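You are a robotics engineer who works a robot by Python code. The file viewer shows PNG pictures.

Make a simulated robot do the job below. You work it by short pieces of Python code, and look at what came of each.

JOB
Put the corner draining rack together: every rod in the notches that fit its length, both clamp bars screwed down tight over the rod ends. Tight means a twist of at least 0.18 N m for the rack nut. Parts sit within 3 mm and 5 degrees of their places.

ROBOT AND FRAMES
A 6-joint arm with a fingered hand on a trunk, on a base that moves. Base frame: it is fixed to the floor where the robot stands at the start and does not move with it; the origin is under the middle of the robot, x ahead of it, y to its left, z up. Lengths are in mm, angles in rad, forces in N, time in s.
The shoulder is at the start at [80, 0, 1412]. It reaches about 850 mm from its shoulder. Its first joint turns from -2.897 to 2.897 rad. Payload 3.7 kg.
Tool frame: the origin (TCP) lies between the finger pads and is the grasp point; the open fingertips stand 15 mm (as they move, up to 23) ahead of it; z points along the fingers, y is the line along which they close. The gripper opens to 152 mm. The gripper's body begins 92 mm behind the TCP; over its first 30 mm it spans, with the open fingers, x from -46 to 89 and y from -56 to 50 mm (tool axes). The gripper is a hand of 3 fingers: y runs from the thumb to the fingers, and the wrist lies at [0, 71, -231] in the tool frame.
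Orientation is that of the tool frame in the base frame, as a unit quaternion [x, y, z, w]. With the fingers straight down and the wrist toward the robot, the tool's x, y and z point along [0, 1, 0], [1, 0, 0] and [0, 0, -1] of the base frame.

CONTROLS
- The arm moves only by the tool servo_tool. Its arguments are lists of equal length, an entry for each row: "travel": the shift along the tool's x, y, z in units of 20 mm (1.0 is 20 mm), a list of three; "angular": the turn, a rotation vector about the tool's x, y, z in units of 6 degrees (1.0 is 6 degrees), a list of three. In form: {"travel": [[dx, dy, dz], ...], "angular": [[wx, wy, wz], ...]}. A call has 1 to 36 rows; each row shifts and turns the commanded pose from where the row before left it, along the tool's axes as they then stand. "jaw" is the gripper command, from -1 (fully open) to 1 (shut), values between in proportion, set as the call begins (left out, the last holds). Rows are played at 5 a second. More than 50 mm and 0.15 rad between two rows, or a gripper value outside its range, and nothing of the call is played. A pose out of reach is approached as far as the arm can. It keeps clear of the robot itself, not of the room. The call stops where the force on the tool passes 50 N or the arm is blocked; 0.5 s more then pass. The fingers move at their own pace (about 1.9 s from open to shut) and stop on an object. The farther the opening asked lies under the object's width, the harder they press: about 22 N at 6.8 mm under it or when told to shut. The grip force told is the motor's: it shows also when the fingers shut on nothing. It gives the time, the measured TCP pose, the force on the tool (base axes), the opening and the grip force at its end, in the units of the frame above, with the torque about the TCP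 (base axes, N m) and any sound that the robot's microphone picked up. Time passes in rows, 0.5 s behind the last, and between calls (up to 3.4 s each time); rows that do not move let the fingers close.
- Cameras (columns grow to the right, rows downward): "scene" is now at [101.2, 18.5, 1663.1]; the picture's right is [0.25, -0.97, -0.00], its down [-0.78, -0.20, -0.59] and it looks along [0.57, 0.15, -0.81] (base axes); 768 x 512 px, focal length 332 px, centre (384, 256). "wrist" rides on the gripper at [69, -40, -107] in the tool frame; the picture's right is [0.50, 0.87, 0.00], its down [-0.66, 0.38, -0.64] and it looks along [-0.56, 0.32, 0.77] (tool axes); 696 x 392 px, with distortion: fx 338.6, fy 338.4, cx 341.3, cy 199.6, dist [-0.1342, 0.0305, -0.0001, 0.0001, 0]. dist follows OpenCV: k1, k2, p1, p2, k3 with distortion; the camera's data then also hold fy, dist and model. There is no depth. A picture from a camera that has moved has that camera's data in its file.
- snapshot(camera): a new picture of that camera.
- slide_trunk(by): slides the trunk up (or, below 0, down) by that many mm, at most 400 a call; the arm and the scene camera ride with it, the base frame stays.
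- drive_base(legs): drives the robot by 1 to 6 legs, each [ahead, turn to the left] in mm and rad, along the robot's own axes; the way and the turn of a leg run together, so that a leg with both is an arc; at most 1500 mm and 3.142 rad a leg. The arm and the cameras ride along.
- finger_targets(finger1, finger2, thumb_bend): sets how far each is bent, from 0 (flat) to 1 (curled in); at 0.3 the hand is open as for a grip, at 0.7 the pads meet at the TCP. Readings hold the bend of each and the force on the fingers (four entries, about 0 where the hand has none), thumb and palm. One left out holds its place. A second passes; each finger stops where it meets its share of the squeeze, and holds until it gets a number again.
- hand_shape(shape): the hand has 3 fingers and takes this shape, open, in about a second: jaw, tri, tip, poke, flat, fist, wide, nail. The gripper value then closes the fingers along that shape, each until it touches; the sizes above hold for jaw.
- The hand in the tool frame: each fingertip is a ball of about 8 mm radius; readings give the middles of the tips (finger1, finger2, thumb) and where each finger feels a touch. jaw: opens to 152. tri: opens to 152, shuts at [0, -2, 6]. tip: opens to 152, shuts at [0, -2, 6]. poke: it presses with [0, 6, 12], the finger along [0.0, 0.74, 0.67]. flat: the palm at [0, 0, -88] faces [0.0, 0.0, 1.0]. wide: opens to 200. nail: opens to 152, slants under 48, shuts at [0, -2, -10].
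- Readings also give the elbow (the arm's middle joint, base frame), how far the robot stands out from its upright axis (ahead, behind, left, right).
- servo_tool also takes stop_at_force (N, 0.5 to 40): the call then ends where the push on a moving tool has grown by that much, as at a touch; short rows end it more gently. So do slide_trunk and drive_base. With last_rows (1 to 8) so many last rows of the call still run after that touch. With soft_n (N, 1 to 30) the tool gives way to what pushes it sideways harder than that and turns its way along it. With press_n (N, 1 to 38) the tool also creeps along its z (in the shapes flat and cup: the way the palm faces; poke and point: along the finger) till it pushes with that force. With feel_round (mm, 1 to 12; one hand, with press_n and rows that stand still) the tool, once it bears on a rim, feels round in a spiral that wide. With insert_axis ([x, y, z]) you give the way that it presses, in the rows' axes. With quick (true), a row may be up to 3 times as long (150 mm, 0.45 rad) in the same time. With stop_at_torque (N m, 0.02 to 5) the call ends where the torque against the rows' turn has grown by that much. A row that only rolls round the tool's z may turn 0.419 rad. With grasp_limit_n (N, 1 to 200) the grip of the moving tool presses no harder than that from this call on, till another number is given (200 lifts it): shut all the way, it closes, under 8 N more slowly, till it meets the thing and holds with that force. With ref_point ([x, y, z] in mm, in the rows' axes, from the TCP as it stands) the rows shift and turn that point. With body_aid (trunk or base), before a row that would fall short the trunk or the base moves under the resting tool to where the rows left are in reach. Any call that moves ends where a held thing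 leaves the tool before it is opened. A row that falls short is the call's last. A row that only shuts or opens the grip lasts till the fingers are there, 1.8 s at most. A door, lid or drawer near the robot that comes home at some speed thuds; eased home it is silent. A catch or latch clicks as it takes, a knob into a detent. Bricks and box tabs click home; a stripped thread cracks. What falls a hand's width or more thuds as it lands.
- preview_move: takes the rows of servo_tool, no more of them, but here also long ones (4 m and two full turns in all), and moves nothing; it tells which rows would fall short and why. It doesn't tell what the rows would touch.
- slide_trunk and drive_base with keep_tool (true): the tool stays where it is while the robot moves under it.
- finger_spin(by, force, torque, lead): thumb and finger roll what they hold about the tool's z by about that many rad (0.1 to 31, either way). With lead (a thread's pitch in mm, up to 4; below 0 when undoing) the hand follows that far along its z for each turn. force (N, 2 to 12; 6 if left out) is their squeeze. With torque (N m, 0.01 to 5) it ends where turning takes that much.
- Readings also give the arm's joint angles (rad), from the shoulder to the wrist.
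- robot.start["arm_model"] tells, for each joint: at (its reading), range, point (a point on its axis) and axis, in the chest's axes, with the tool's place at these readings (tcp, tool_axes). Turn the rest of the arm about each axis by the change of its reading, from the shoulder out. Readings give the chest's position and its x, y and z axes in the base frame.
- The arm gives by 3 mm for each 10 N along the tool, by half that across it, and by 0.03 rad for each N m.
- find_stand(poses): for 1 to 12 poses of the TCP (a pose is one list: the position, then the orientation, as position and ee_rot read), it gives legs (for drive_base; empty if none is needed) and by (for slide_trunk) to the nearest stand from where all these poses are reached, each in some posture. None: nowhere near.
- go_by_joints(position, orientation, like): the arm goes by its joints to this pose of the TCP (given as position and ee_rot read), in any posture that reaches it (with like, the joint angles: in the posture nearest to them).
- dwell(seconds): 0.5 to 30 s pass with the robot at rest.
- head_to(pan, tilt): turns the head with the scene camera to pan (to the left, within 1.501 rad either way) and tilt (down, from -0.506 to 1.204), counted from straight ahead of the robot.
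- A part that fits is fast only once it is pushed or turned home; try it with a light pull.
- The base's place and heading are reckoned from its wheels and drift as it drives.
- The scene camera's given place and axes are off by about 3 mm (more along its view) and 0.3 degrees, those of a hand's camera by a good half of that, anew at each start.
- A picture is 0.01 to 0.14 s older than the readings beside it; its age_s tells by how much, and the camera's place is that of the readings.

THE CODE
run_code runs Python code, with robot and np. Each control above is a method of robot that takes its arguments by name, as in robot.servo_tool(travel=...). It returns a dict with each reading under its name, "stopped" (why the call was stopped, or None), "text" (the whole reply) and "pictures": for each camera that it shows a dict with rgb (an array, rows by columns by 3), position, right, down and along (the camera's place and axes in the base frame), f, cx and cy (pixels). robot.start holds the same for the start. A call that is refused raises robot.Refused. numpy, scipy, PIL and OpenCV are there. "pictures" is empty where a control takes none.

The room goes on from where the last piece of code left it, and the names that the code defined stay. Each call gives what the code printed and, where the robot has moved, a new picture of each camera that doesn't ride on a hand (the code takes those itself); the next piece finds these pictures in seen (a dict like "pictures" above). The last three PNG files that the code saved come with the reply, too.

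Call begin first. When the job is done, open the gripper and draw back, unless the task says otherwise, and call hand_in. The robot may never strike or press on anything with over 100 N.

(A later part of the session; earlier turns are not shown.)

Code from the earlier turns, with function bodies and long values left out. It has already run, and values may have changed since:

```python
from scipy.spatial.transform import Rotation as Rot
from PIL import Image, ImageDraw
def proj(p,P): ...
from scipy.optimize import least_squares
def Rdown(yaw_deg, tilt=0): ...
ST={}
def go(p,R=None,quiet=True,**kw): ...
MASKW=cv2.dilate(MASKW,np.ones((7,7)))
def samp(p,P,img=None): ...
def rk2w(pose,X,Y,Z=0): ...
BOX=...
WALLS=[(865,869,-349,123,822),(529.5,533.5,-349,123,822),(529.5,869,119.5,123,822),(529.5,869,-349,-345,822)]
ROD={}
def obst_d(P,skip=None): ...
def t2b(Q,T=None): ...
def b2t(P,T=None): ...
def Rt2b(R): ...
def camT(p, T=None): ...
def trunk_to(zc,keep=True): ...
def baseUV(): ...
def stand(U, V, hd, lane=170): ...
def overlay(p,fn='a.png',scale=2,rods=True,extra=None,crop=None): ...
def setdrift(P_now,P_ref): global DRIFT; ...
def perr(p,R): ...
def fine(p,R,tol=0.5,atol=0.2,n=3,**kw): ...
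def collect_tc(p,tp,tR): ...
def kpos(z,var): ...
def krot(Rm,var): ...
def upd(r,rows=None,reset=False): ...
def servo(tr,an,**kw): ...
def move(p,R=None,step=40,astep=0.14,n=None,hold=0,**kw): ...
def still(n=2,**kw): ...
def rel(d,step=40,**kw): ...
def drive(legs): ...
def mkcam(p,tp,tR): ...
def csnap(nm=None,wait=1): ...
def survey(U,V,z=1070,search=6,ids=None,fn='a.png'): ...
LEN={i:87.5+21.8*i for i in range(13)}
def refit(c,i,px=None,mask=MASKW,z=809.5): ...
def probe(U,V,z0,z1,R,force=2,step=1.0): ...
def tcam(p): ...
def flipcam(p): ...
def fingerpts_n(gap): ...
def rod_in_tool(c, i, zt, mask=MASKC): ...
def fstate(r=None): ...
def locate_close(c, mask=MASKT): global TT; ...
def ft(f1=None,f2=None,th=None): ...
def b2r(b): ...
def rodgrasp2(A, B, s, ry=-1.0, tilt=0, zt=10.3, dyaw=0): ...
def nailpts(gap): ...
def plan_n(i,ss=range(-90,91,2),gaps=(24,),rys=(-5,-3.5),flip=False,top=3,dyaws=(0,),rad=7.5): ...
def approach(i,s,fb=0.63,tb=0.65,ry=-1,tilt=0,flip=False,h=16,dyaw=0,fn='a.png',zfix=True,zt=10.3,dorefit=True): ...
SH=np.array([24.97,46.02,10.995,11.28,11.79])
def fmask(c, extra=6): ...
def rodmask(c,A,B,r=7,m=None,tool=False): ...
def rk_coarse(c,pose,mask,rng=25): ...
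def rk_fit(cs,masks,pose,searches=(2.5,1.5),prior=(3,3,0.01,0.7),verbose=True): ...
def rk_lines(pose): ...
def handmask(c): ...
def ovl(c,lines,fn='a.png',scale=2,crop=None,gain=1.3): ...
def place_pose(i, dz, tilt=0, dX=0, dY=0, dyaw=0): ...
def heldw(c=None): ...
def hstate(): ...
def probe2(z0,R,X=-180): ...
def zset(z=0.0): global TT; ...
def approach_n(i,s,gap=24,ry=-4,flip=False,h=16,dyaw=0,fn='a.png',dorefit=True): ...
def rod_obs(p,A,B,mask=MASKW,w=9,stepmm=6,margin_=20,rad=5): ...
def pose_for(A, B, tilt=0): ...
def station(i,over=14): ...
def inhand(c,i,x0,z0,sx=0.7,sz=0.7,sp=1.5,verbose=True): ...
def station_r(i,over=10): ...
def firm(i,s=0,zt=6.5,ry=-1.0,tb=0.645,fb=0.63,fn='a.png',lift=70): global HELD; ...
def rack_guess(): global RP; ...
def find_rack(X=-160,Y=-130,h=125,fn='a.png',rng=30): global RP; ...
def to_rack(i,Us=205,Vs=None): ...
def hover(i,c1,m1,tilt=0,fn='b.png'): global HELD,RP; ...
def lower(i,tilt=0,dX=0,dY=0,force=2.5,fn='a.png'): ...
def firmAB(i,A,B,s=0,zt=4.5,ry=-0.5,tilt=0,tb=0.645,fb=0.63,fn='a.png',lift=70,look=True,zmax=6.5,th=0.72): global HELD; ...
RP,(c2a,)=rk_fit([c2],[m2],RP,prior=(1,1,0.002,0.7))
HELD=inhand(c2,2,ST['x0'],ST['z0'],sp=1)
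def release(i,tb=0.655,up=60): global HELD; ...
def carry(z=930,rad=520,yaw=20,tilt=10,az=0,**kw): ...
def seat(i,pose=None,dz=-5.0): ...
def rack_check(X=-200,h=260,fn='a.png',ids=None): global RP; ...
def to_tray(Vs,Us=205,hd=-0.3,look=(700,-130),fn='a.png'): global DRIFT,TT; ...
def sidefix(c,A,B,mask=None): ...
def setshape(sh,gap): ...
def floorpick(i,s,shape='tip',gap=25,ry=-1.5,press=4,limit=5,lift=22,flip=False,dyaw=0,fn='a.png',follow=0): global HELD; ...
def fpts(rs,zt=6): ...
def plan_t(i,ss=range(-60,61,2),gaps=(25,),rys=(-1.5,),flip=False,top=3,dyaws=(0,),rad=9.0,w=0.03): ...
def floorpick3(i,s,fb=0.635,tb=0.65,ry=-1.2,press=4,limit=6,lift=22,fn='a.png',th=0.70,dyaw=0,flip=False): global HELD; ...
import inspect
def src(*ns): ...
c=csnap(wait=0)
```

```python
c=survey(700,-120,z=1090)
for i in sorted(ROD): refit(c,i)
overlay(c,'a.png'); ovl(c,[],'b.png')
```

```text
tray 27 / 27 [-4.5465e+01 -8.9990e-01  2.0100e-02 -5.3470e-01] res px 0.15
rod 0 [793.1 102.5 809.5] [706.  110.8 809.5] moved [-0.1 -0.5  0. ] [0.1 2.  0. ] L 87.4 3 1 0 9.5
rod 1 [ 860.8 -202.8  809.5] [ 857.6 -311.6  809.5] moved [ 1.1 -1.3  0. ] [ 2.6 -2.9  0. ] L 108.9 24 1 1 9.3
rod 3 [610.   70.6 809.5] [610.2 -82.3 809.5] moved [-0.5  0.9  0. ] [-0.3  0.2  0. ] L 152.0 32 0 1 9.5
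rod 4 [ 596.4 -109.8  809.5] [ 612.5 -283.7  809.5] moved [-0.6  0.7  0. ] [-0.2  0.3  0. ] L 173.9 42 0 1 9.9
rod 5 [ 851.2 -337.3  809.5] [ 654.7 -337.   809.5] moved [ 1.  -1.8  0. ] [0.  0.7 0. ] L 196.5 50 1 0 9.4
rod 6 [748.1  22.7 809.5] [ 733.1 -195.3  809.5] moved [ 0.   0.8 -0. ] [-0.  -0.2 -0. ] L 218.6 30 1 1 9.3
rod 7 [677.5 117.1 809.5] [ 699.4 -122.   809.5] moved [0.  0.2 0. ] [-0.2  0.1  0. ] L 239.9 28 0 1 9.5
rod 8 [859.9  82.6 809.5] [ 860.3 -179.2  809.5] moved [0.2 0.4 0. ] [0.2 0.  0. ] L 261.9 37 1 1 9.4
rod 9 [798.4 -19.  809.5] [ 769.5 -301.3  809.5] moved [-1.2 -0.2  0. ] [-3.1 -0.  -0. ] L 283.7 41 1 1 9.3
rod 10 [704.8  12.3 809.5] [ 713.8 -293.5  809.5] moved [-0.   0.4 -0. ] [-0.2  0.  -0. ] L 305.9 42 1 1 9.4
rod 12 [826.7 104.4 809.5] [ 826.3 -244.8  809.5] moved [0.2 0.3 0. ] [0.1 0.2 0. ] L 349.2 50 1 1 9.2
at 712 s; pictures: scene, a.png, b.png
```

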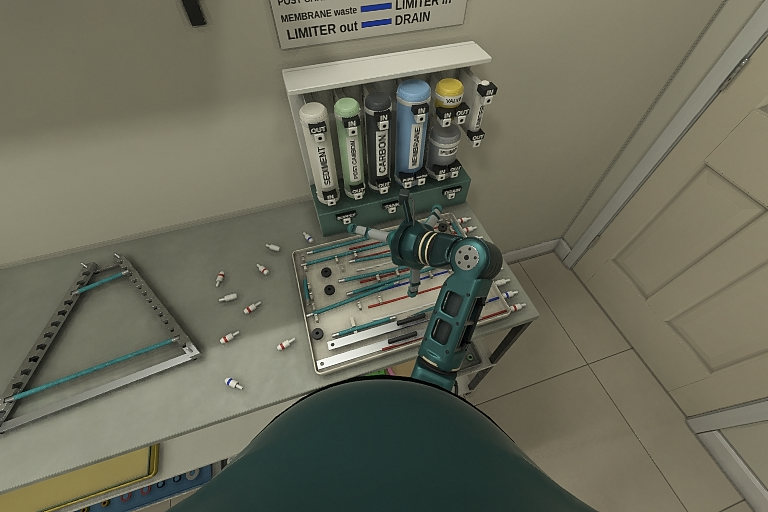

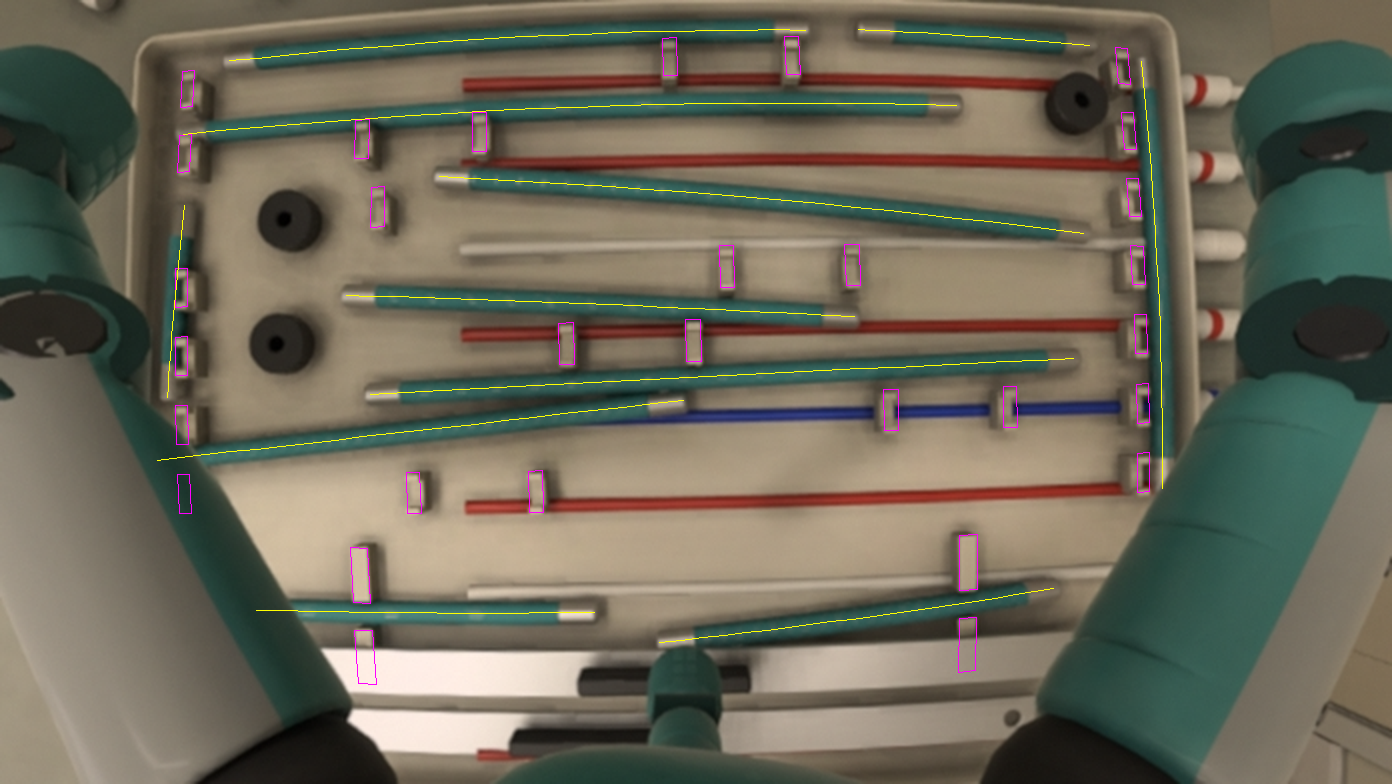

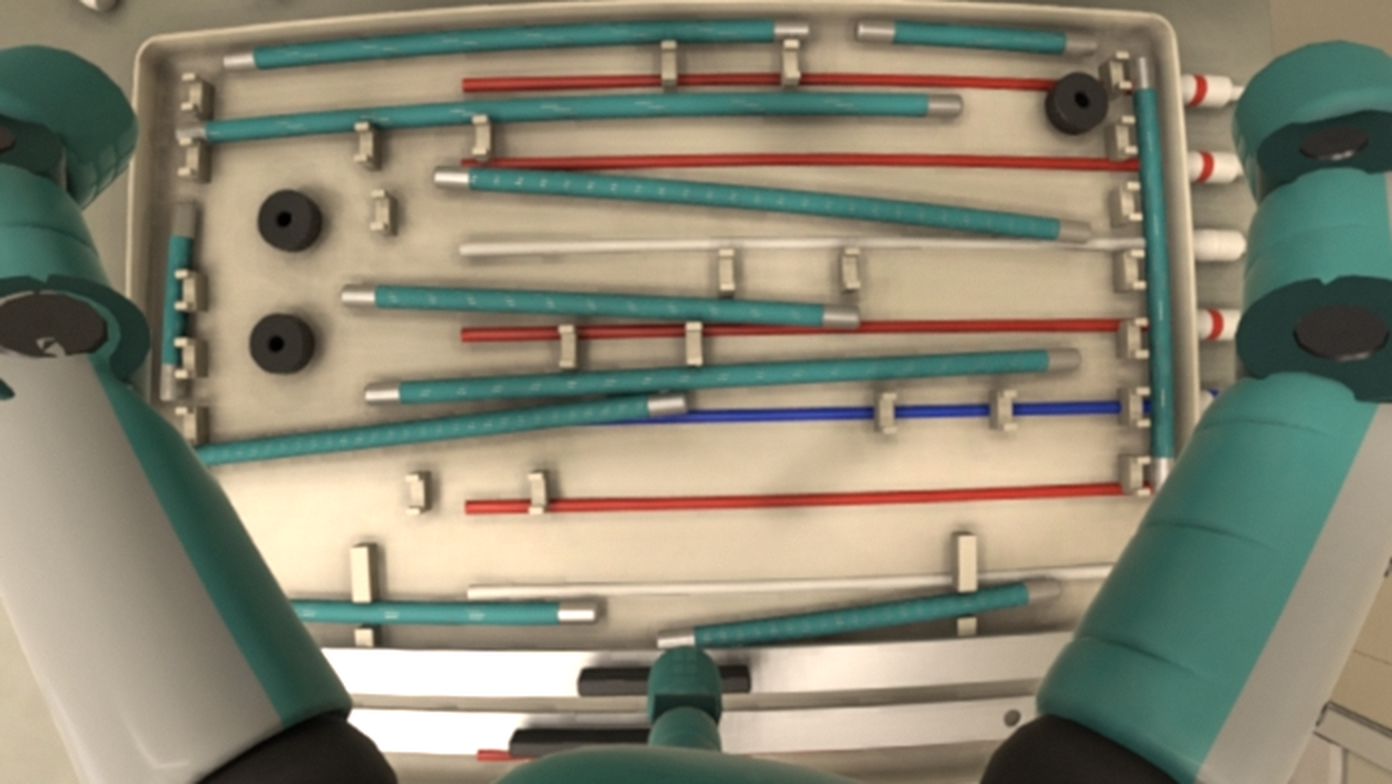

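```python
ROD[0]=[np.array([793.1,103.0,809.5]),np.array([706,109.,809.5])]
for i in (6,7,9,10,12,3,4):
    L=LEN[i]
    for fl in (False,True):
        out=[]
        A,B=ROD[i][::-1] if fl else ROD[i]
        for s in range(-int(L/2-20)//4*4,int(L/2-18),4):
            best=-9
            for ry in (-6,-4,-2):
                p,R=rodgrasp2(A,B,s,ry,zt=-6.5)
                c_=min(obst_d(p+nailpts(22)@R.T,i).min(),obst_d(p+nailpts(10)@R.T,i).min())-7.5
                best=max(best,c_)
            if best>-0.8: out.append((-s if fl else s,round(float(best),1)))
        print(i,'flip' if fl else 'norm',out)
print(BOX[:3],WALLS)
```

```text
6 norm [(-76, 1.8), (-72, 4.2), (-68, 3.9), (-64, 3.6), (-60, 2.0)]
6 flip []
7 norm []
7 flip [(-52, 0.2)]
9 norm [(32, 0.2), (36, 1.5), (40, 0.8), (44, -0.3), (84, 0.4), (88, 3.9), (92, 6.8), (96, 9.7), (100, 13.0), (104, 11.0), (108, 8.0), (112, 4.6), (116, 1.7)]
9 flip [(112, 0.4), (108, 3.3), (104, 6.4), (100, 9.5), (96, 10.6), (92, 11.1), (88, 11.5), (84, 11.9), (80, 12.4), (76, 12.8), (72, 12.8), (68, 12.5), (64, 12.1), (60, 10.7), (56, 8.3), (52, 5.1), (48, 1.2), (24, 0.5), (20, 3.2), (16, 3.3), (12, 3.4), (8, 3.6), (4, 3.3), (0, 2.9), (-4, 1.2), (-28, 1.0), (-32, 1.9), (-36, 1.6), (-40, 1.6), (-44, 1.7), (-48, 1.8), (-52, 1.9), (-56, 1.6), (-60, 1.3), (-64, 0.9), (-68, 0.6), (-72, 0.3), (-76, -0.3)]
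10 norm []
10 flip [(132, 2.7), (128, -0.3), (104, 3.0), (100, 0.9)]
12 norm []
12 flip [(156, 1.1), (152, 0.8), (-64, 0.1), (-92, -0.7), (-96, 1.5)]
3 norm []
3 flip []
4 norm []
4 flip []
[(835.0, 852.0, np.float64(93.21999999999998), np.float64(99.21999999999998), 818.7), (835.0, 852.0, np.float64(-122.78), np.float64(-116.78), 818.7), (835.0, 852.0, np.float64(-174.26), np.float64(-168.26), 818.7)] [(865, 869, -349, 123, 822), (529.5, 533.5, -349, 123, 822), (529.5, 869, 119.5, 123, 822), (529.5, 869, -349, -345, 822)]
at 712 s; pictures: none, as the robot has not moved
```

```python
def Rg_(g): return Rot.from_rotvec([0,0,np.radians(g)]).as_matrix()
G=0.0   # turn (deg, about tool z) from the tool frame to the frame whose x runs along the held rod
def vtcam(c):
    q=tcam(c); M=Rg_(G).T
    for k in('position','right','down','along'): q[k]=M@q[k]
    return q
def flipcam(p):
    q=vtcam(p); F=np.array([1,-1,-1.])
    for k in('position','right','down','along'): q[k]=q[k]*F
    return q
def heldw(c=None):
    p,R=(ST['p'],ST['R']) if c is None else (c['tp'],c['tR'])
    return [p+R@Rg_(G)@h for h in HELD]
def handmask(c):
    m=fmask(c) if ST['r']['shape']!='wide' else MASKW.copy()
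    if HELD is not None: rodmask(c,Rg_(G)@HELD[0],Rg_(G)@HELD[1],8,m,tool=True)
    return m
def ngrasp(A,B,s,ry,g=0,zt=-7.5):
    p,R=rodgrasp2(A,B,s,ry,zt=zt); return p,R@Rg_(g).T
def showheld(c,fn='a.png'):
    h=heldw(c); ovl(c,[[h[0]+(h[1]-h[0])*t for t in np.linspace(0,1,20)]],fn)
def nailpick(i,s,g=0,gap=22,ry=-4,press=3,limit=5,limit2=8,lift=24,fn='a.png',AB=None):
    global HELD,G
    setshape('nail',gap); G=g
    A,B=[t2b(P) for P in ROD[i]] if AB is None else AB
    pg,Rg=ngrasp(A,B,s,ry,g)
    if np.linalg.norm((ST['p']-pg)[:2])>12 or np.linalg.norm(Rot.from_matrix(ST['R'].T@Rg).as_rotvec())>0.15:
        zc=max(860,min(ST['p'][2],890))
        if ST['p'][2]<zc: rel([0,0,zc-ST['p'][2]])
        go([pg[0],pg[1],zc],Rg)
    go(pg+[0,0,24],Rg); c=csnap(wait=2)
    A,B=sidefix(c,A,B); overlay(c,'c.png',scale=1)
    pg,Rg=ngrasp(A,B,s,ry,g); move(pg+[0,0,18],Rg,hold=1)
    move(pg+[0,0,2],Rg,step=2.5,stop_at_force=3)
    if 'stopped in' in ST['r']['text']:
        print('early touch'); fstate(); ovl(csnap(),[],fn); return False
    still(6,press_n=press); fstate()
    still(8,press_n=press,jaw=1,grasp_limit_n=limit); fstate()
    if limit2: still(6,grasp_limit_n=limit2); fstate()
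    loc=[(ST['R']@Rg_(g)).T@(P-ST['p']) for P in (A,B)]
    ST['pick']=(A,B,ST['p'].copy(),ST['R'].copy())
    r=rel([0,0,lift],step=6,hold=2); fstate()
    ok=not r['stopped'] and 'left the' not in r['text']
    if ok: still(5); fstate(); ok=ST['r']['finger_gap']>4.5
    c=csnap(wait=0)
    if ok:
        x0=(loc[0][0]+loc[1][0])/2; sg=-1 if abs(g)%120==0 else 1
        HELD=[np.array([l[0],5.5*sg,-7.5]) for l in loc]; HELD=inhand(c,i,x0,-7.5,sp=4); ST['x0']=x0;ST['z0']=-7.5
        showheld(c,fn)
    else: ovl(c,[],fn)
    return ok
print(nailpick(9,36))
```

```text
side fix [0.57 0.09] 41
z 802.5 F [-0.49, -0.32, 2.4] T [-0.01, -0.02, 0.02] gap 21.2 ff 0.1 [0.8, 0.7, 0.0, 0.0, 0.4, 0.1] [[16.8, 10.1, -9.5], [-15.6, 8.7, -10.9], [0.7, -18.9, -10.6]] [[16.2, 9.6, -2.5], [-16.2, 8.3, -3.0], [-1.0, -47.7, -9.7]]  []
z 802.3 F [-0.36, 0.11, 2.59] T [0.03, -0.02, 0.02] gap 8.4 ff 5.4 [6.2, 6.2, 0.1, 0.1, 5.9, 0.0] [[6.8, 4.0, -10.2], [-7.6, 3.8, -10.1], [0.6, -17.1, -10.5]] [[3.9, 2.8, -6.9], [-4.0, 2.0, -5.7], [0.1, -12.1, -8.4]]  []
z 802.3 F [0.57, -0.11, 2.67] T [-0.01, -0.04, -0.03] gap 8.5 ff 8.5 [8.6, 8.7, 0.0, 0.0, 8.2, 0.0] [[6.8, 4.0, -10.2], [-7.6, 3.8, -10.1], [0.6, -17.1, -10.5]] [[3.2, 2.1, -5.2], [-4.6, 2.2, -5.1], [-0.2, -11.5, -8.7]]  []
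z 826.3 F [0.04, 0.0, -0.28] T [-0.02, 0.04, -0.01] gap 8.0 ff 7.5 [8.1, 7.9, 0.0, 0.1, 9.1, 0.0] [[6.8, 4.0, -10.2], [-7.1, 4.5, -10.0], [0.6, -17.1, -10.5]] [[4.4, -0.9, -7.4], [-3.8, -0.6, -6.4], [0.4, -12.2, -8.1]]  []
z 826.2 F [-0.16, 0.0, -0.89] T [0.0, -0.01, 0.02] gap 8.0 ff 8.0 [8.2, 8.0, 0.0, 0.1, 9.3, 0.0] [[6.8, 4.0, -10.2], [-7.1, 4.5, -10.0], [0.6, -17.1, -10.5]] [[3.7, -1.6, -6.6], [-4.2, -1.3, -5.8], [0.8, -12.0, -8.1]]  []
inhand [-175.5   -7.7   -6.9] [108.2  -6.6  -7.8] n 35 x [108. 240.] ends [] res 0.11 [-0.   0.   0.   0.5 -0.1]
True
at 730 s; pictures: scene, c.png, a.png
```

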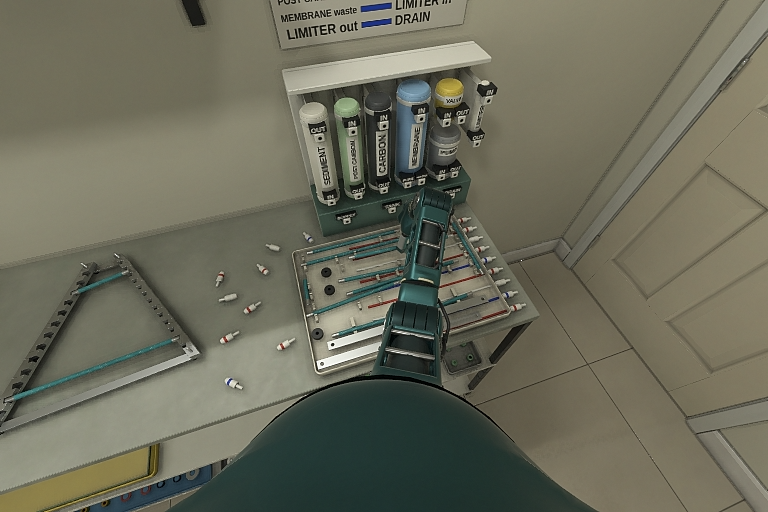

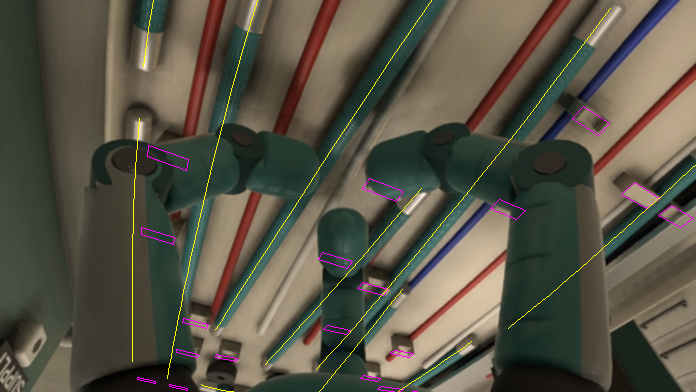

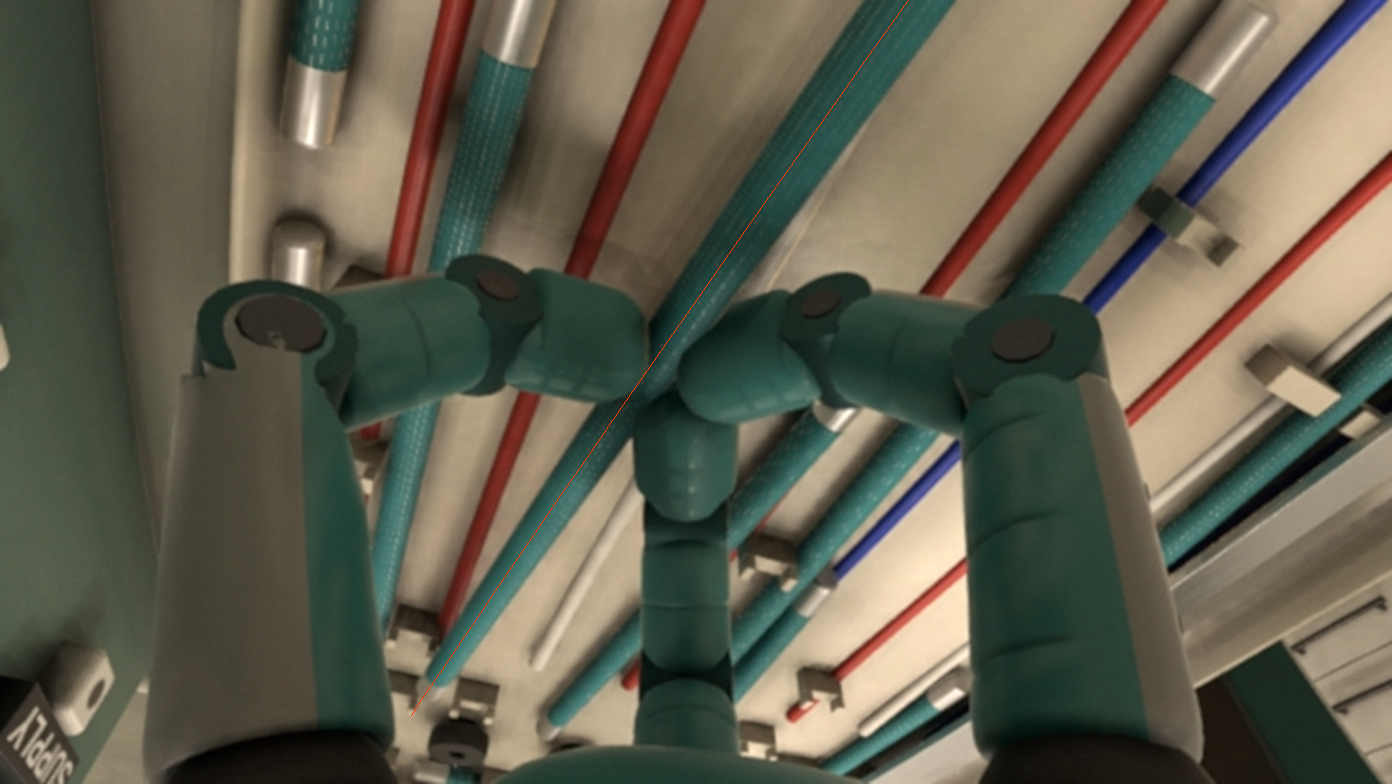

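```python
rel([0,0,45],step=8,hold=2); fstate(); c1=csnap(wait=0)
upd(robot.dwell(seconds=10)); fstate(); c2=csnap(wait=0)
def zoomheld(c,which=0,half=40,sc=8):
    h=heldw(c); uv=proj(c,h[which]); x0,y0=int(uv[0]-half),int(uv[1]-half)
    I=Image.fromarray(np.clip(c['rgb']*1.3,0,255).astype(np.uint8)).crop((x0,y0,x0+2*half,y0+2*half)).resize((2*half*sc,)*2,Image.LANCZOS); d=ImageDraw.Draw(I)
    a=(h[1-which]-h[which]); a/=np.linalg.norm(a)
    for t in (0,15,40):
        q=(proj(c,h[which]+a*t)-[x0,y0]+0.5)*sc; d.ellipse([q[0]-3,q[1]-3,q[0]+3,q[1]+3],outline=(255,0,0))
    return I
I=Image.new('RGB',(1280,640)); I.paste(zoomheld(c1),(0,0)); I.paste(zoomheld(c2),(640,0)); I.save('b.png')
HELD=inhand(c2,9,ST['x0'],ST['z0'],sp=4); showheld(c2); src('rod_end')
```

```text
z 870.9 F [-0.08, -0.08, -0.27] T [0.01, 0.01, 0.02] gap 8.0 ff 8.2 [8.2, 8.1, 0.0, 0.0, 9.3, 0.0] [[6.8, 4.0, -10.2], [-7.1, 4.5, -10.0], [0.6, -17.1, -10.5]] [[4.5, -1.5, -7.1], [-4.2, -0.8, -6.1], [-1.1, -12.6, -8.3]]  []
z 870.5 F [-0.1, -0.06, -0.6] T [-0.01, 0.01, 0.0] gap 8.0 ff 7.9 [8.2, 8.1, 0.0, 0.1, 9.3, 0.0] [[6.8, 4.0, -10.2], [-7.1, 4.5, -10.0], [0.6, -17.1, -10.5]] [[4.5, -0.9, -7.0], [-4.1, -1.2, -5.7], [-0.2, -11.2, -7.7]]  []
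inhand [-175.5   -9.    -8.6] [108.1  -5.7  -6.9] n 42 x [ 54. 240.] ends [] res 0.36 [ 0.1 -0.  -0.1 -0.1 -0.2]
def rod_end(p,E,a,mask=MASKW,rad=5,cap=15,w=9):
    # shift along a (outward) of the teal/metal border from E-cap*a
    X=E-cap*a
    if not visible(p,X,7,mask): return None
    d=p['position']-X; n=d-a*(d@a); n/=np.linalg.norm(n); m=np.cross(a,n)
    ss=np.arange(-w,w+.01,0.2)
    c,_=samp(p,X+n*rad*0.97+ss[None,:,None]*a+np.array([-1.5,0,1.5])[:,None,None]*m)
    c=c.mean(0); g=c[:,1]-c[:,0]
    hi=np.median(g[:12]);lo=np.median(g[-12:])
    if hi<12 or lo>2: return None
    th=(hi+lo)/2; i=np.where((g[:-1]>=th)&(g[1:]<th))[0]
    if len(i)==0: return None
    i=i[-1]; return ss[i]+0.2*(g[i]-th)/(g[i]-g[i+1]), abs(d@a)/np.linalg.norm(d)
at 742 s; pictures: scene, b.png, a.png
```

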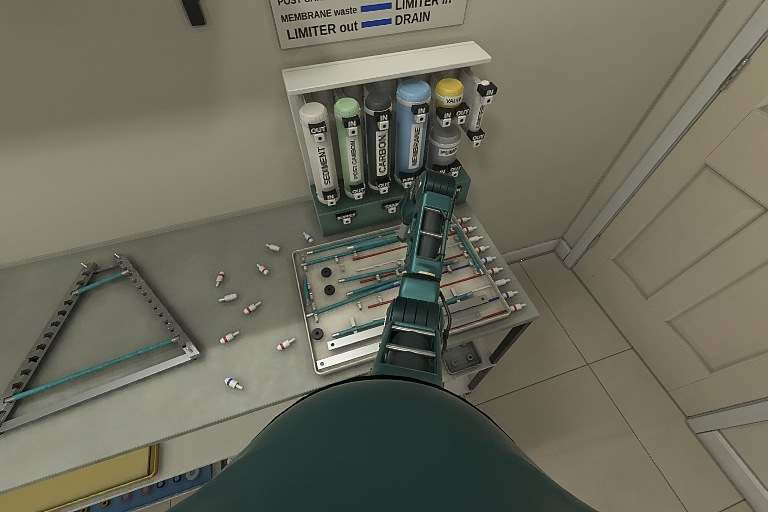

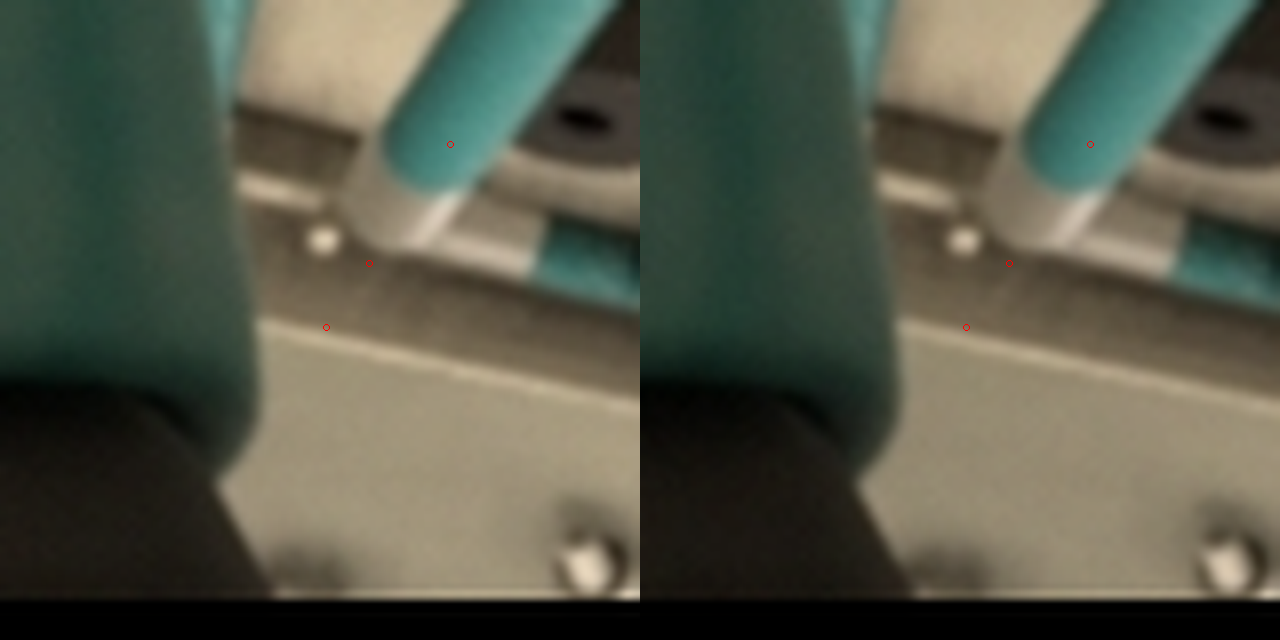

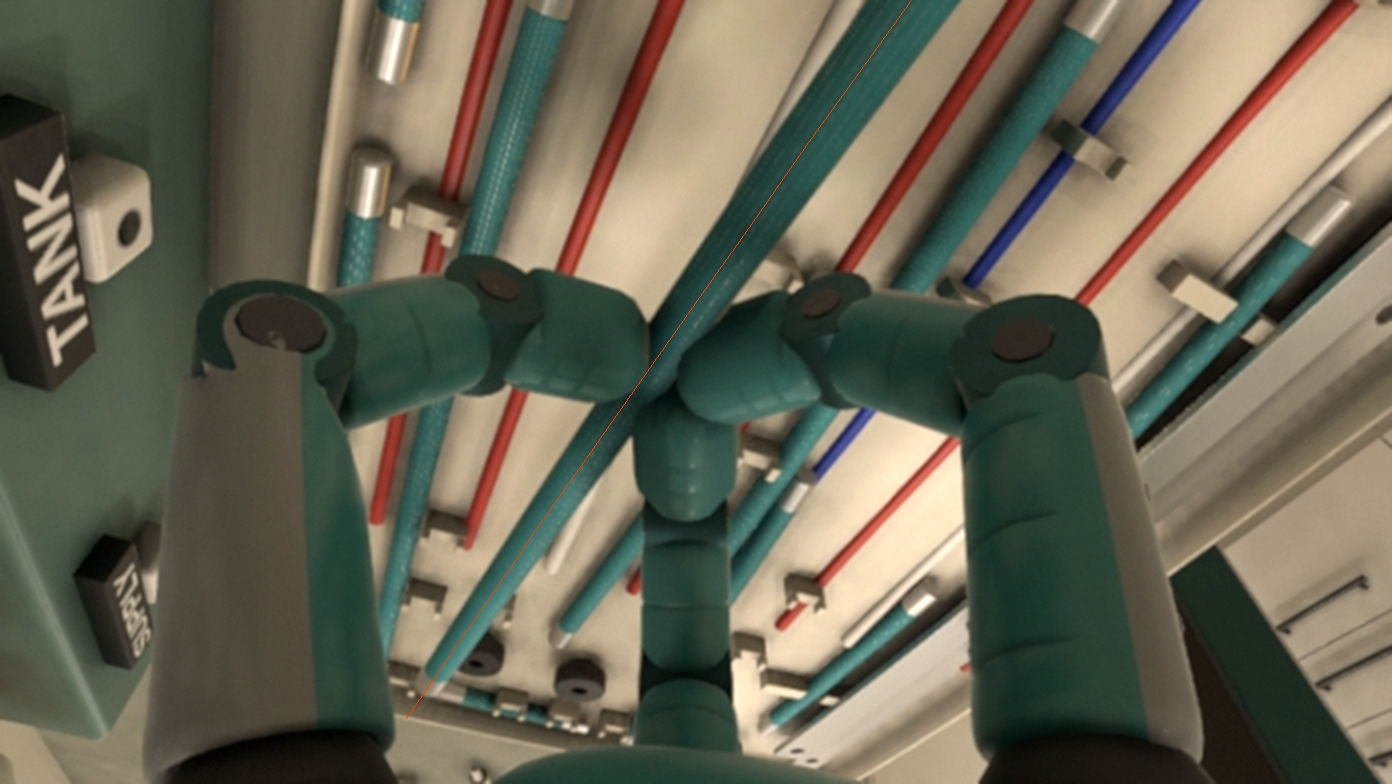

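```python
A,B,pp,RR=ST['pick']; pg,Rg=ngrasp(A,B,36,-4); print(Rg.T@(pp-pg), np.degrees(Rot.from_matrix(Rg.T@RR).as_rotvec()))
print([ (Rg.T@(P-pg)).round(1) for P in (A,B)])
def capfind(fc,E,a,w=45):
    # teal/metal border along the rod near end E (a points outward); returns pixel of the border's crown
    X=E-15*a; d=fc['position']-X; n=d-a*(d@a); n/=np.linalg.norm(n); m=np.cross(a,n)
    ss=np.arange(-w,w+.01,0.2); P=X+n*4.85+ss[:,None]*a
    uv=proj(fc,P) if P.ndim==1 else np.array([proj(fc,q) for q in P])
    okk=(uv[:,0]>3)&(uv[:,0]<692)&(uv[:,1]>3)&(uv[:,1]<388)
    if okk.sum()<30: return None
    ss=ss[okk]
    c,_=samp(fc,X+n*4.85+ss[None,:,None]*a+np.array([-1.5,0,1.5])[:,None,None]*m); c=c.mean(0); g=c[:,1]-c[:,0]
    for k in range(15,len(ss)-20):
        hi=np.median(g[max(0,k-30):k-8]); 
        if hi>14 and g[k]<hi*0.4 and g[k+8:k+20].max()<3:
            lo=np.median(g[k+8:k+20]); th=(hi+lo)/2; j=k+8
            while j>0 and g[j]<th: j-=1
            t=ss[j]+0.2*(g[j]-th)/(g[j]-g[j+1]); return proj(fc,X+n*4.85+t*a),t
    return None
def inhand(c,i,x0,z0,sx=0.7,sz=0.7,sp=5,verbose=True):
    fc=flipcam(c); L=LEN[i]; F=np.array([1,-1,-1.])
    A,B=(HELD[0]*F,HELD[1]*F); m=np.zeros((392,696),np.uint8)
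    for it in range(3):
        a=(B-A)/np.linalg.norm(B-A)
        ob=[o for o in rod_obs(fc,A,B,m,stepmm=3,margin_=18,w=9) if abs(o[2]-9.4)<1.0]
        Es=[]
        for sg,E in ((-1,A),(1,B)):
            if abs(E[0])<35 : continue
            e=capfind(fc,E,sg*a,w=min(45,abs(E[0])-28) if it<2 else 8)
            if e is not None: Es.append((sg,e[0]))
        o_=np.array([o[0] for o in ob]).reshape(-1,3);d_=np.array([o[1] for o in ob]).reshape(-1,3)
        def ends(x):
            a=np.array([1,x[2],x[3]]); a/=np.linalg.norm(a); C=np.array([0,x[0],x[1]])+a*x[4]; return C-a*L/2,C+a*L/2,a
        y0=-(HELD[0][1]+HELD[1][1])/2
        def f(x):
            A2,B2,a=ends(x); cr=np.cross(d_,a); cr/=np.linalg.norm(cr,axis=1)[:,None]
            r=list(((A2-o_)*cr).sum(1)/0.3)+[(x[1]+z0)/sz,(x[4]-x0)/sx,x[3]/np.radians(sp),(x[0]-y0)/3,x[2]/0.05]
            for sg,uvE in Es:
                X=(A2+B2)/2+sg*(L/2-15)*a; d=fc['position']-X; n=d-a*(d@a); n/=np.linalg.norm(n); t=proj(fc,X+4.85*n+a)-proj(fc,X+4.85*n); t/=np.linalg.norm(t)
                r.append((proj(fc,X+4.85*n)-uvE)@t/0.5)
            return np.array(r)
        s=least_squares(f,[y0,-z0,0,0,x0],loss='soft_l1',x_scale=[1,1,.01,.01,1]); A,B,a=ends(s.x)
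    if verbose: print('inhand',(A*F).round(1),(B*F).round(1),'n',len(ob),'w',np.round(np.median([o[2] for o in ob] or [0]),2),'ends',[e[0] for e in Es],'res',np.abs(s.fun[:len(ob)]).mean().round(2),s.fun[len(ob):].round(1))
    return [A*F,B*F]
HELD=inhand(c2,9,ST['x0'],ST['z0']); zoomheld(c2).save('b.png')
```

```text
[-2.32824659 -0.93219122 -0.33543359] [ 0.24474027 -0.07589811  0.28708298]
[array([-177.9,   -4. ,   -7.5]), array([105.9,  -4. ,  -7.5])]
inhand [-174.9   -4.1    6.5] [107.8  -8.8 -16.2] n 64 w 9.07 ends [-1] res 0.41 [ 0.   0.   0.9 -0.1  0.3 -0. ]
at 742 s; pictures: b.png
```

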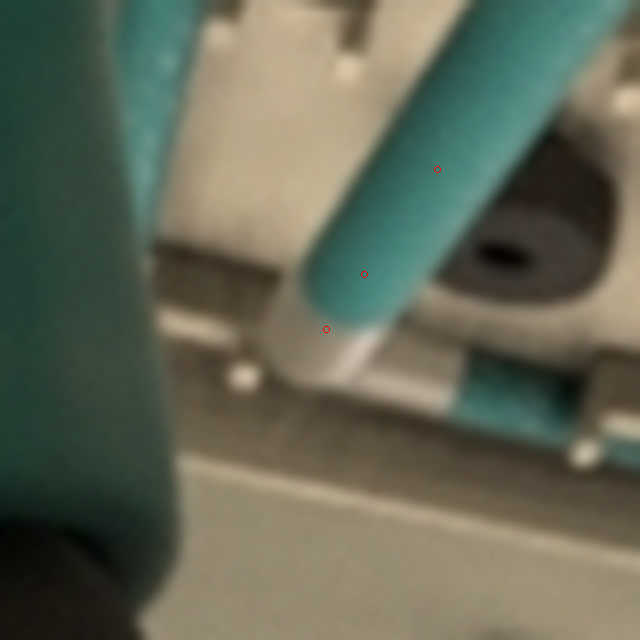

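```python
print(Rg.T@(ST['p']-pg), np.degrees(Rot.from_matrix(Rg.T@ST['R']).as_rotvec()))
x0=-36-(Rg.T@(ST['p']-pg))[0]; ST['x0']=x0; print(x0)
HELD=inhand(c2,9,ST['x0'],ST['z0'])
ROD9=ROD.pop(9)
c1,m1=to_rack(9); fstate()
HELD=inhand(c1,9,ST['x0'],ST['z0'])
```

```text
[ -1.44181199  -1.34404846 -68.32537392] [ 0.19912861 -0.03659282  0.29549729]
-34.55818801239329
inhand [-175.8   -4.     6.9] [106.9  -8.9 -16.3] n 65 w 9.06 ends [-1] res 0.41 [-0.   0.   0.9  0.2  0.3 -0. ]
stand [207. 695.] -0.147
z 919.3 F [0.2, -0.1, -0.5] T [-0.03, 0.02, 0.0] gap 7.8 ff 8.3 [0.0, 7.4, 0.0, 0.0, 7.8, 0.1] [[5.9, 4.2, -10.9], [-7.1, 4.5, -10.0], [0.6, -17.1, -10.5]] [None, [-2.8, -0.1, -6.5], [0.5, -12.4, -8.9]]  []
rack [811.1057, 704.5732, 0.2388, 827.4963] d [-0.083, 0.013, -0.0, 0.327] [48] res 0.1
score 10.5
z 952.6 F [0.0, -0.1, -0.81] T [-0.04, 0.03, 0.01] gap 7.8 ff 8.0 [0.0, 7.7, 0.1, 0.1, 7.9, 0.1] [[5.9, 4.2, -10.9], [-7.1, 4.5, -10.0], [0.6, -17.1, -10.5]] [None, [-3.3, 0.4, -5.5], [0.2, -11.1, -7.7]]  []
inhand [-174.4   -4.9   18.7] [106.1  -9.2 -23.4] n 64 w 9.16 ends [-1] res 0.16 [-0.1  0.   1.7  0.4  0.3 -0. ]
at 761 s; pictures: scene, a.png
```

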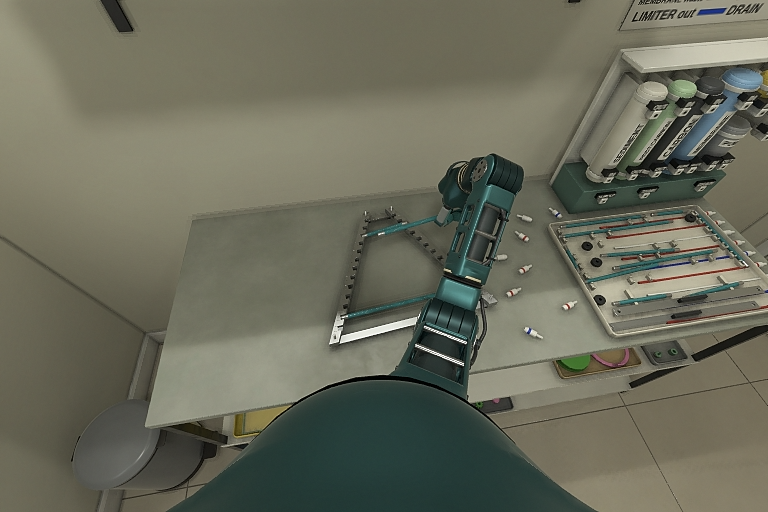

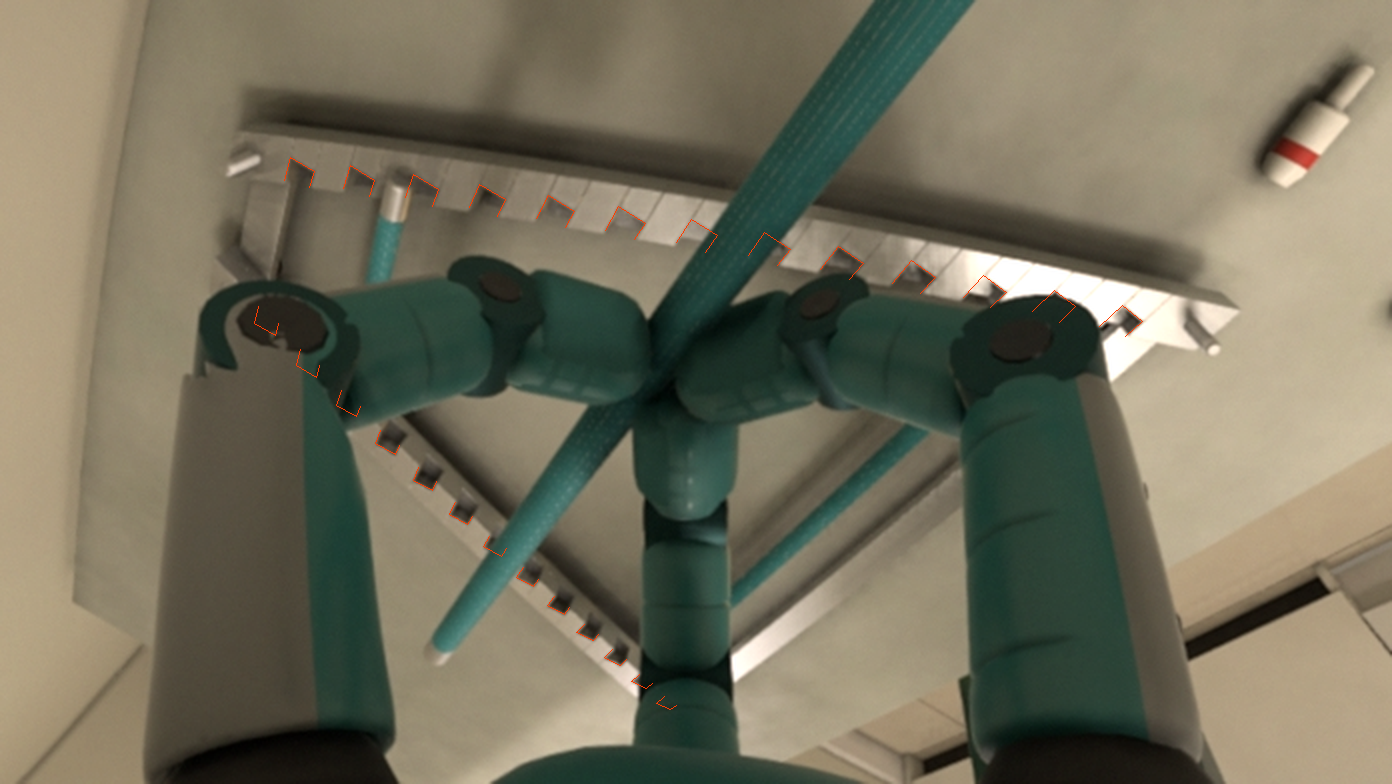

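```python
def place_pose(i,dz,tilt=0,dX=0,dY=0,dyaw=0):
    A,B=HELD; a=(B-A)/np.linalg.norm(B-A); y=np.array([0,1.,0])-a*a[1]; y/=np.linalg.norm(y); Rh=np.stack([a,y,np.cross(a,y)],1)
    Rv=Rdown(np.degrees(RP[2])+dyaw,tilt)@Rh.T
    return rk2w(RP,-i*SH[0]+dX,dY,dz)-Rv@(A+B)/2,Rv@Rg_(G).T
def holding(): 
    r=ST['r']; return r['finger_gap']>4.5 and r['finger forces'][4]+r['finger forces'][0]+r['finger forces'][1]>4
def hover(i,c1,m1,tilt=0,fn='b.png',h=14):
    global RP,HELD
    HELD=inhand(c1,i,ST['x0'],ST['z0'],sp=10)
    p,R=place_pose(i,50,tilt); go(p,R,step=25); c2=csnap(wait=2); fstate()
    assert holding()
    HELD=inhand(c2,i,ST['x0'],ST['z0'],sp=10)
    p,R=place_pose(i,h,tilt); go(p,R,step=8); c2=csnap(wait=2); fstate()
    HELD=inhand(c2,i,ST['x0'],ST['z0'],sp=10); m2=handmask(c2)
    RP,(c1a,c2a)=rk_fit([c1,c2],[m1,m2],RP); hstate()
    if fn: ovl(c2a,rk_lines(RP)+[[heldw(c2)[0]+(heldw(c2)[1]-heldw(c2)[0])*t for t in np.linspace(0,1,20)]],fn)
    return c2
c2=hover(9,c1,m1)
```

```text
inhand [-174.4   -4.9   18.7] [106.1  -9.2 -23.4] n 64 w 9.16 ends [-1] res 0.16 [-0.   0.   0.9  0.2  0.3 -0. ]
z 871.4 F [-0.04, 0.04, -0.71] T [0.0, 0.02, -0.03] gap 7.8 ff 7.5 [0.1, 7.5, 0.0, 0.0, 8.1, 0.0] [[5.9, 4.2, -10.9], [-7.1, 4.5, -10.0], [0.6, -17.1, -10.5]] [None, [-2.0, -0.3, -6.0], [-0.1, -11.3, -7.4]]  []
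inhand [-174.3   -5.5   19.4] [106.   -8.9 -23.9] n 63 w 9.12 ends [-1] res 0.18 [-0.   0.   0.9  0.2  0.2 -0. ]
z 836.0 F [0.03, -0.16, -0.57] T [-0.04, 0.02, 0.02] gap 7.8 ff 7.9 [0.1, 7.5, 0.0, 0.0, 8.2, 0.1] [[5.9, 4.2, -10.9], [-7.1, 4.5, -10.0], [0.6, -17.1, -10.5]] [None, [-2.2, 0.2, -6.1], [-0.2, -11.5, -6.8]]  []
inhand [-174.2   -5.5   19.9] [106.   -9.  -24.2] n 62 w 9.48 ends [-1] res 0.24 [-0.   0.   0.9  0.2  0.2 -0. ]
rack [810.9881, 704.6152, 0.2387, 827.2466] d [-0.118, 0.042, -0.0, -0.25] [48, 9] res 0.11
[[-225.2, 140.7, 14.9], [-225.7, -143.0, 16.1]] F [0.03, -0.16, -0.57] T [-0.04, 0.02, 0.02] ff 7.9   []
at 765 s; pictures: scene, b.png
```

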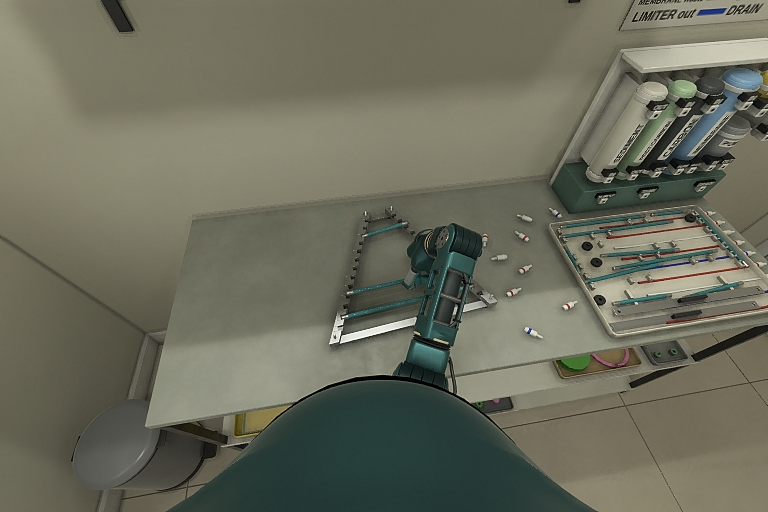

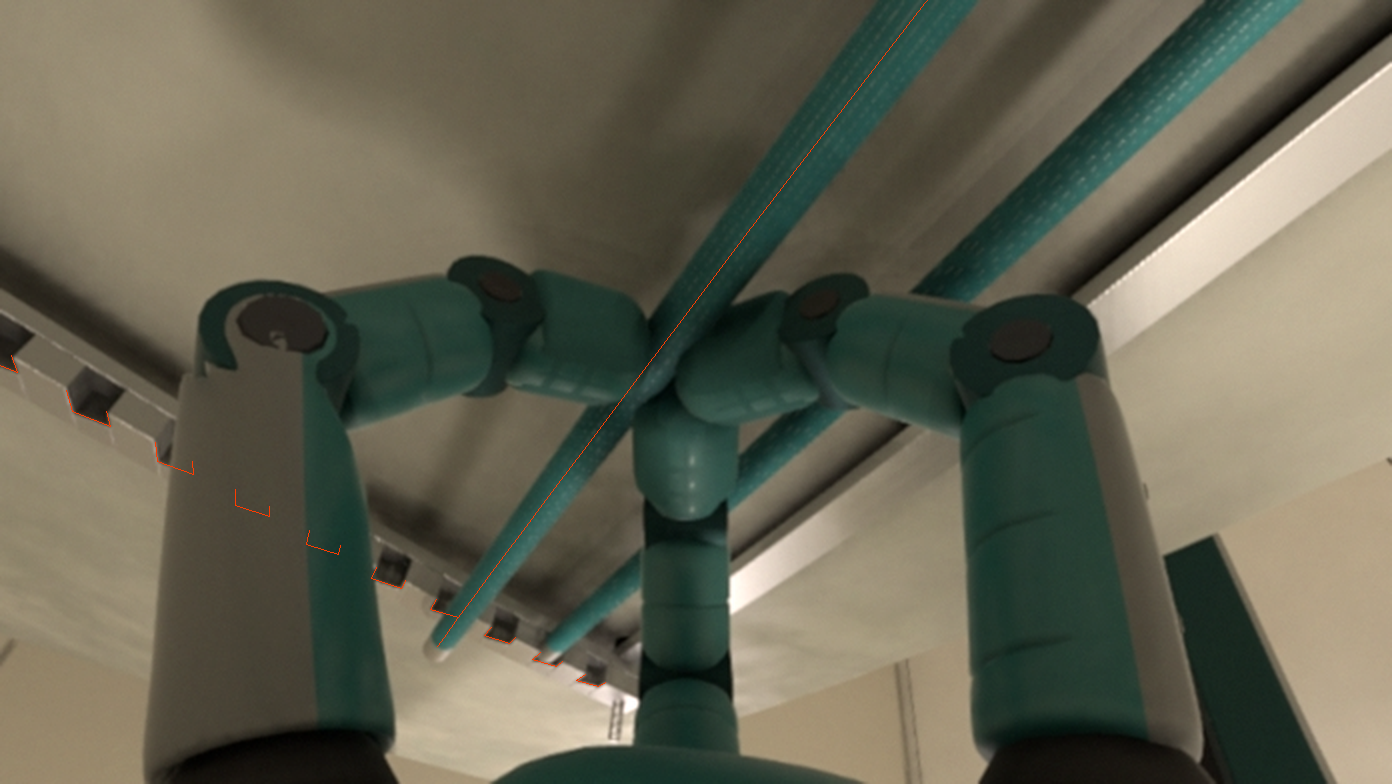

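```python
print(lower(9,force=2)); fstate(); c=csnap(wait=0); HELD=inhand(c,9,ST['x0'],ST['z0'],sp=10); hstate()
```

```text
[[-224.6, 141.4, -2.5], [-225.2, -142.3, -3.0]] F [-0.1, 0.07, 0.41] T [-0.02, -0.02, 0.04] ff 8.2   []
-2.841176532138377
z 817.5 F [-0.1, 0.07, 0.41] T [-0.02, -0.02, 0.04] gap 7.6 ff 8.2 [0.0, 9.0, 0.0, 0.1, 9.5, 0.1] [[5.9, 4.2, -10.9], [-7.1, 4.5, -10.0], [0.6, -17.1, -10.5]] [None, [-3.0, 0.2, -6.1], [-1.0, -12.3, -6.7]]  []
inhand [-173.8   -4.5   22.4] [105.7  -9.5 -25.7] n 62 w 9.5 ends [-1] res 0.14 [-0.   0.   1.   0.1  0.4 -0. ]
[[-225.7, 141.6, -5.0], [-224.6, -142.1, -1.7]] F [-0.1, 0.07, 0.41] T [-0.02, -0.02, 0.04] ff 8.2   []
at 770 s; pictures: scene, a.png
```

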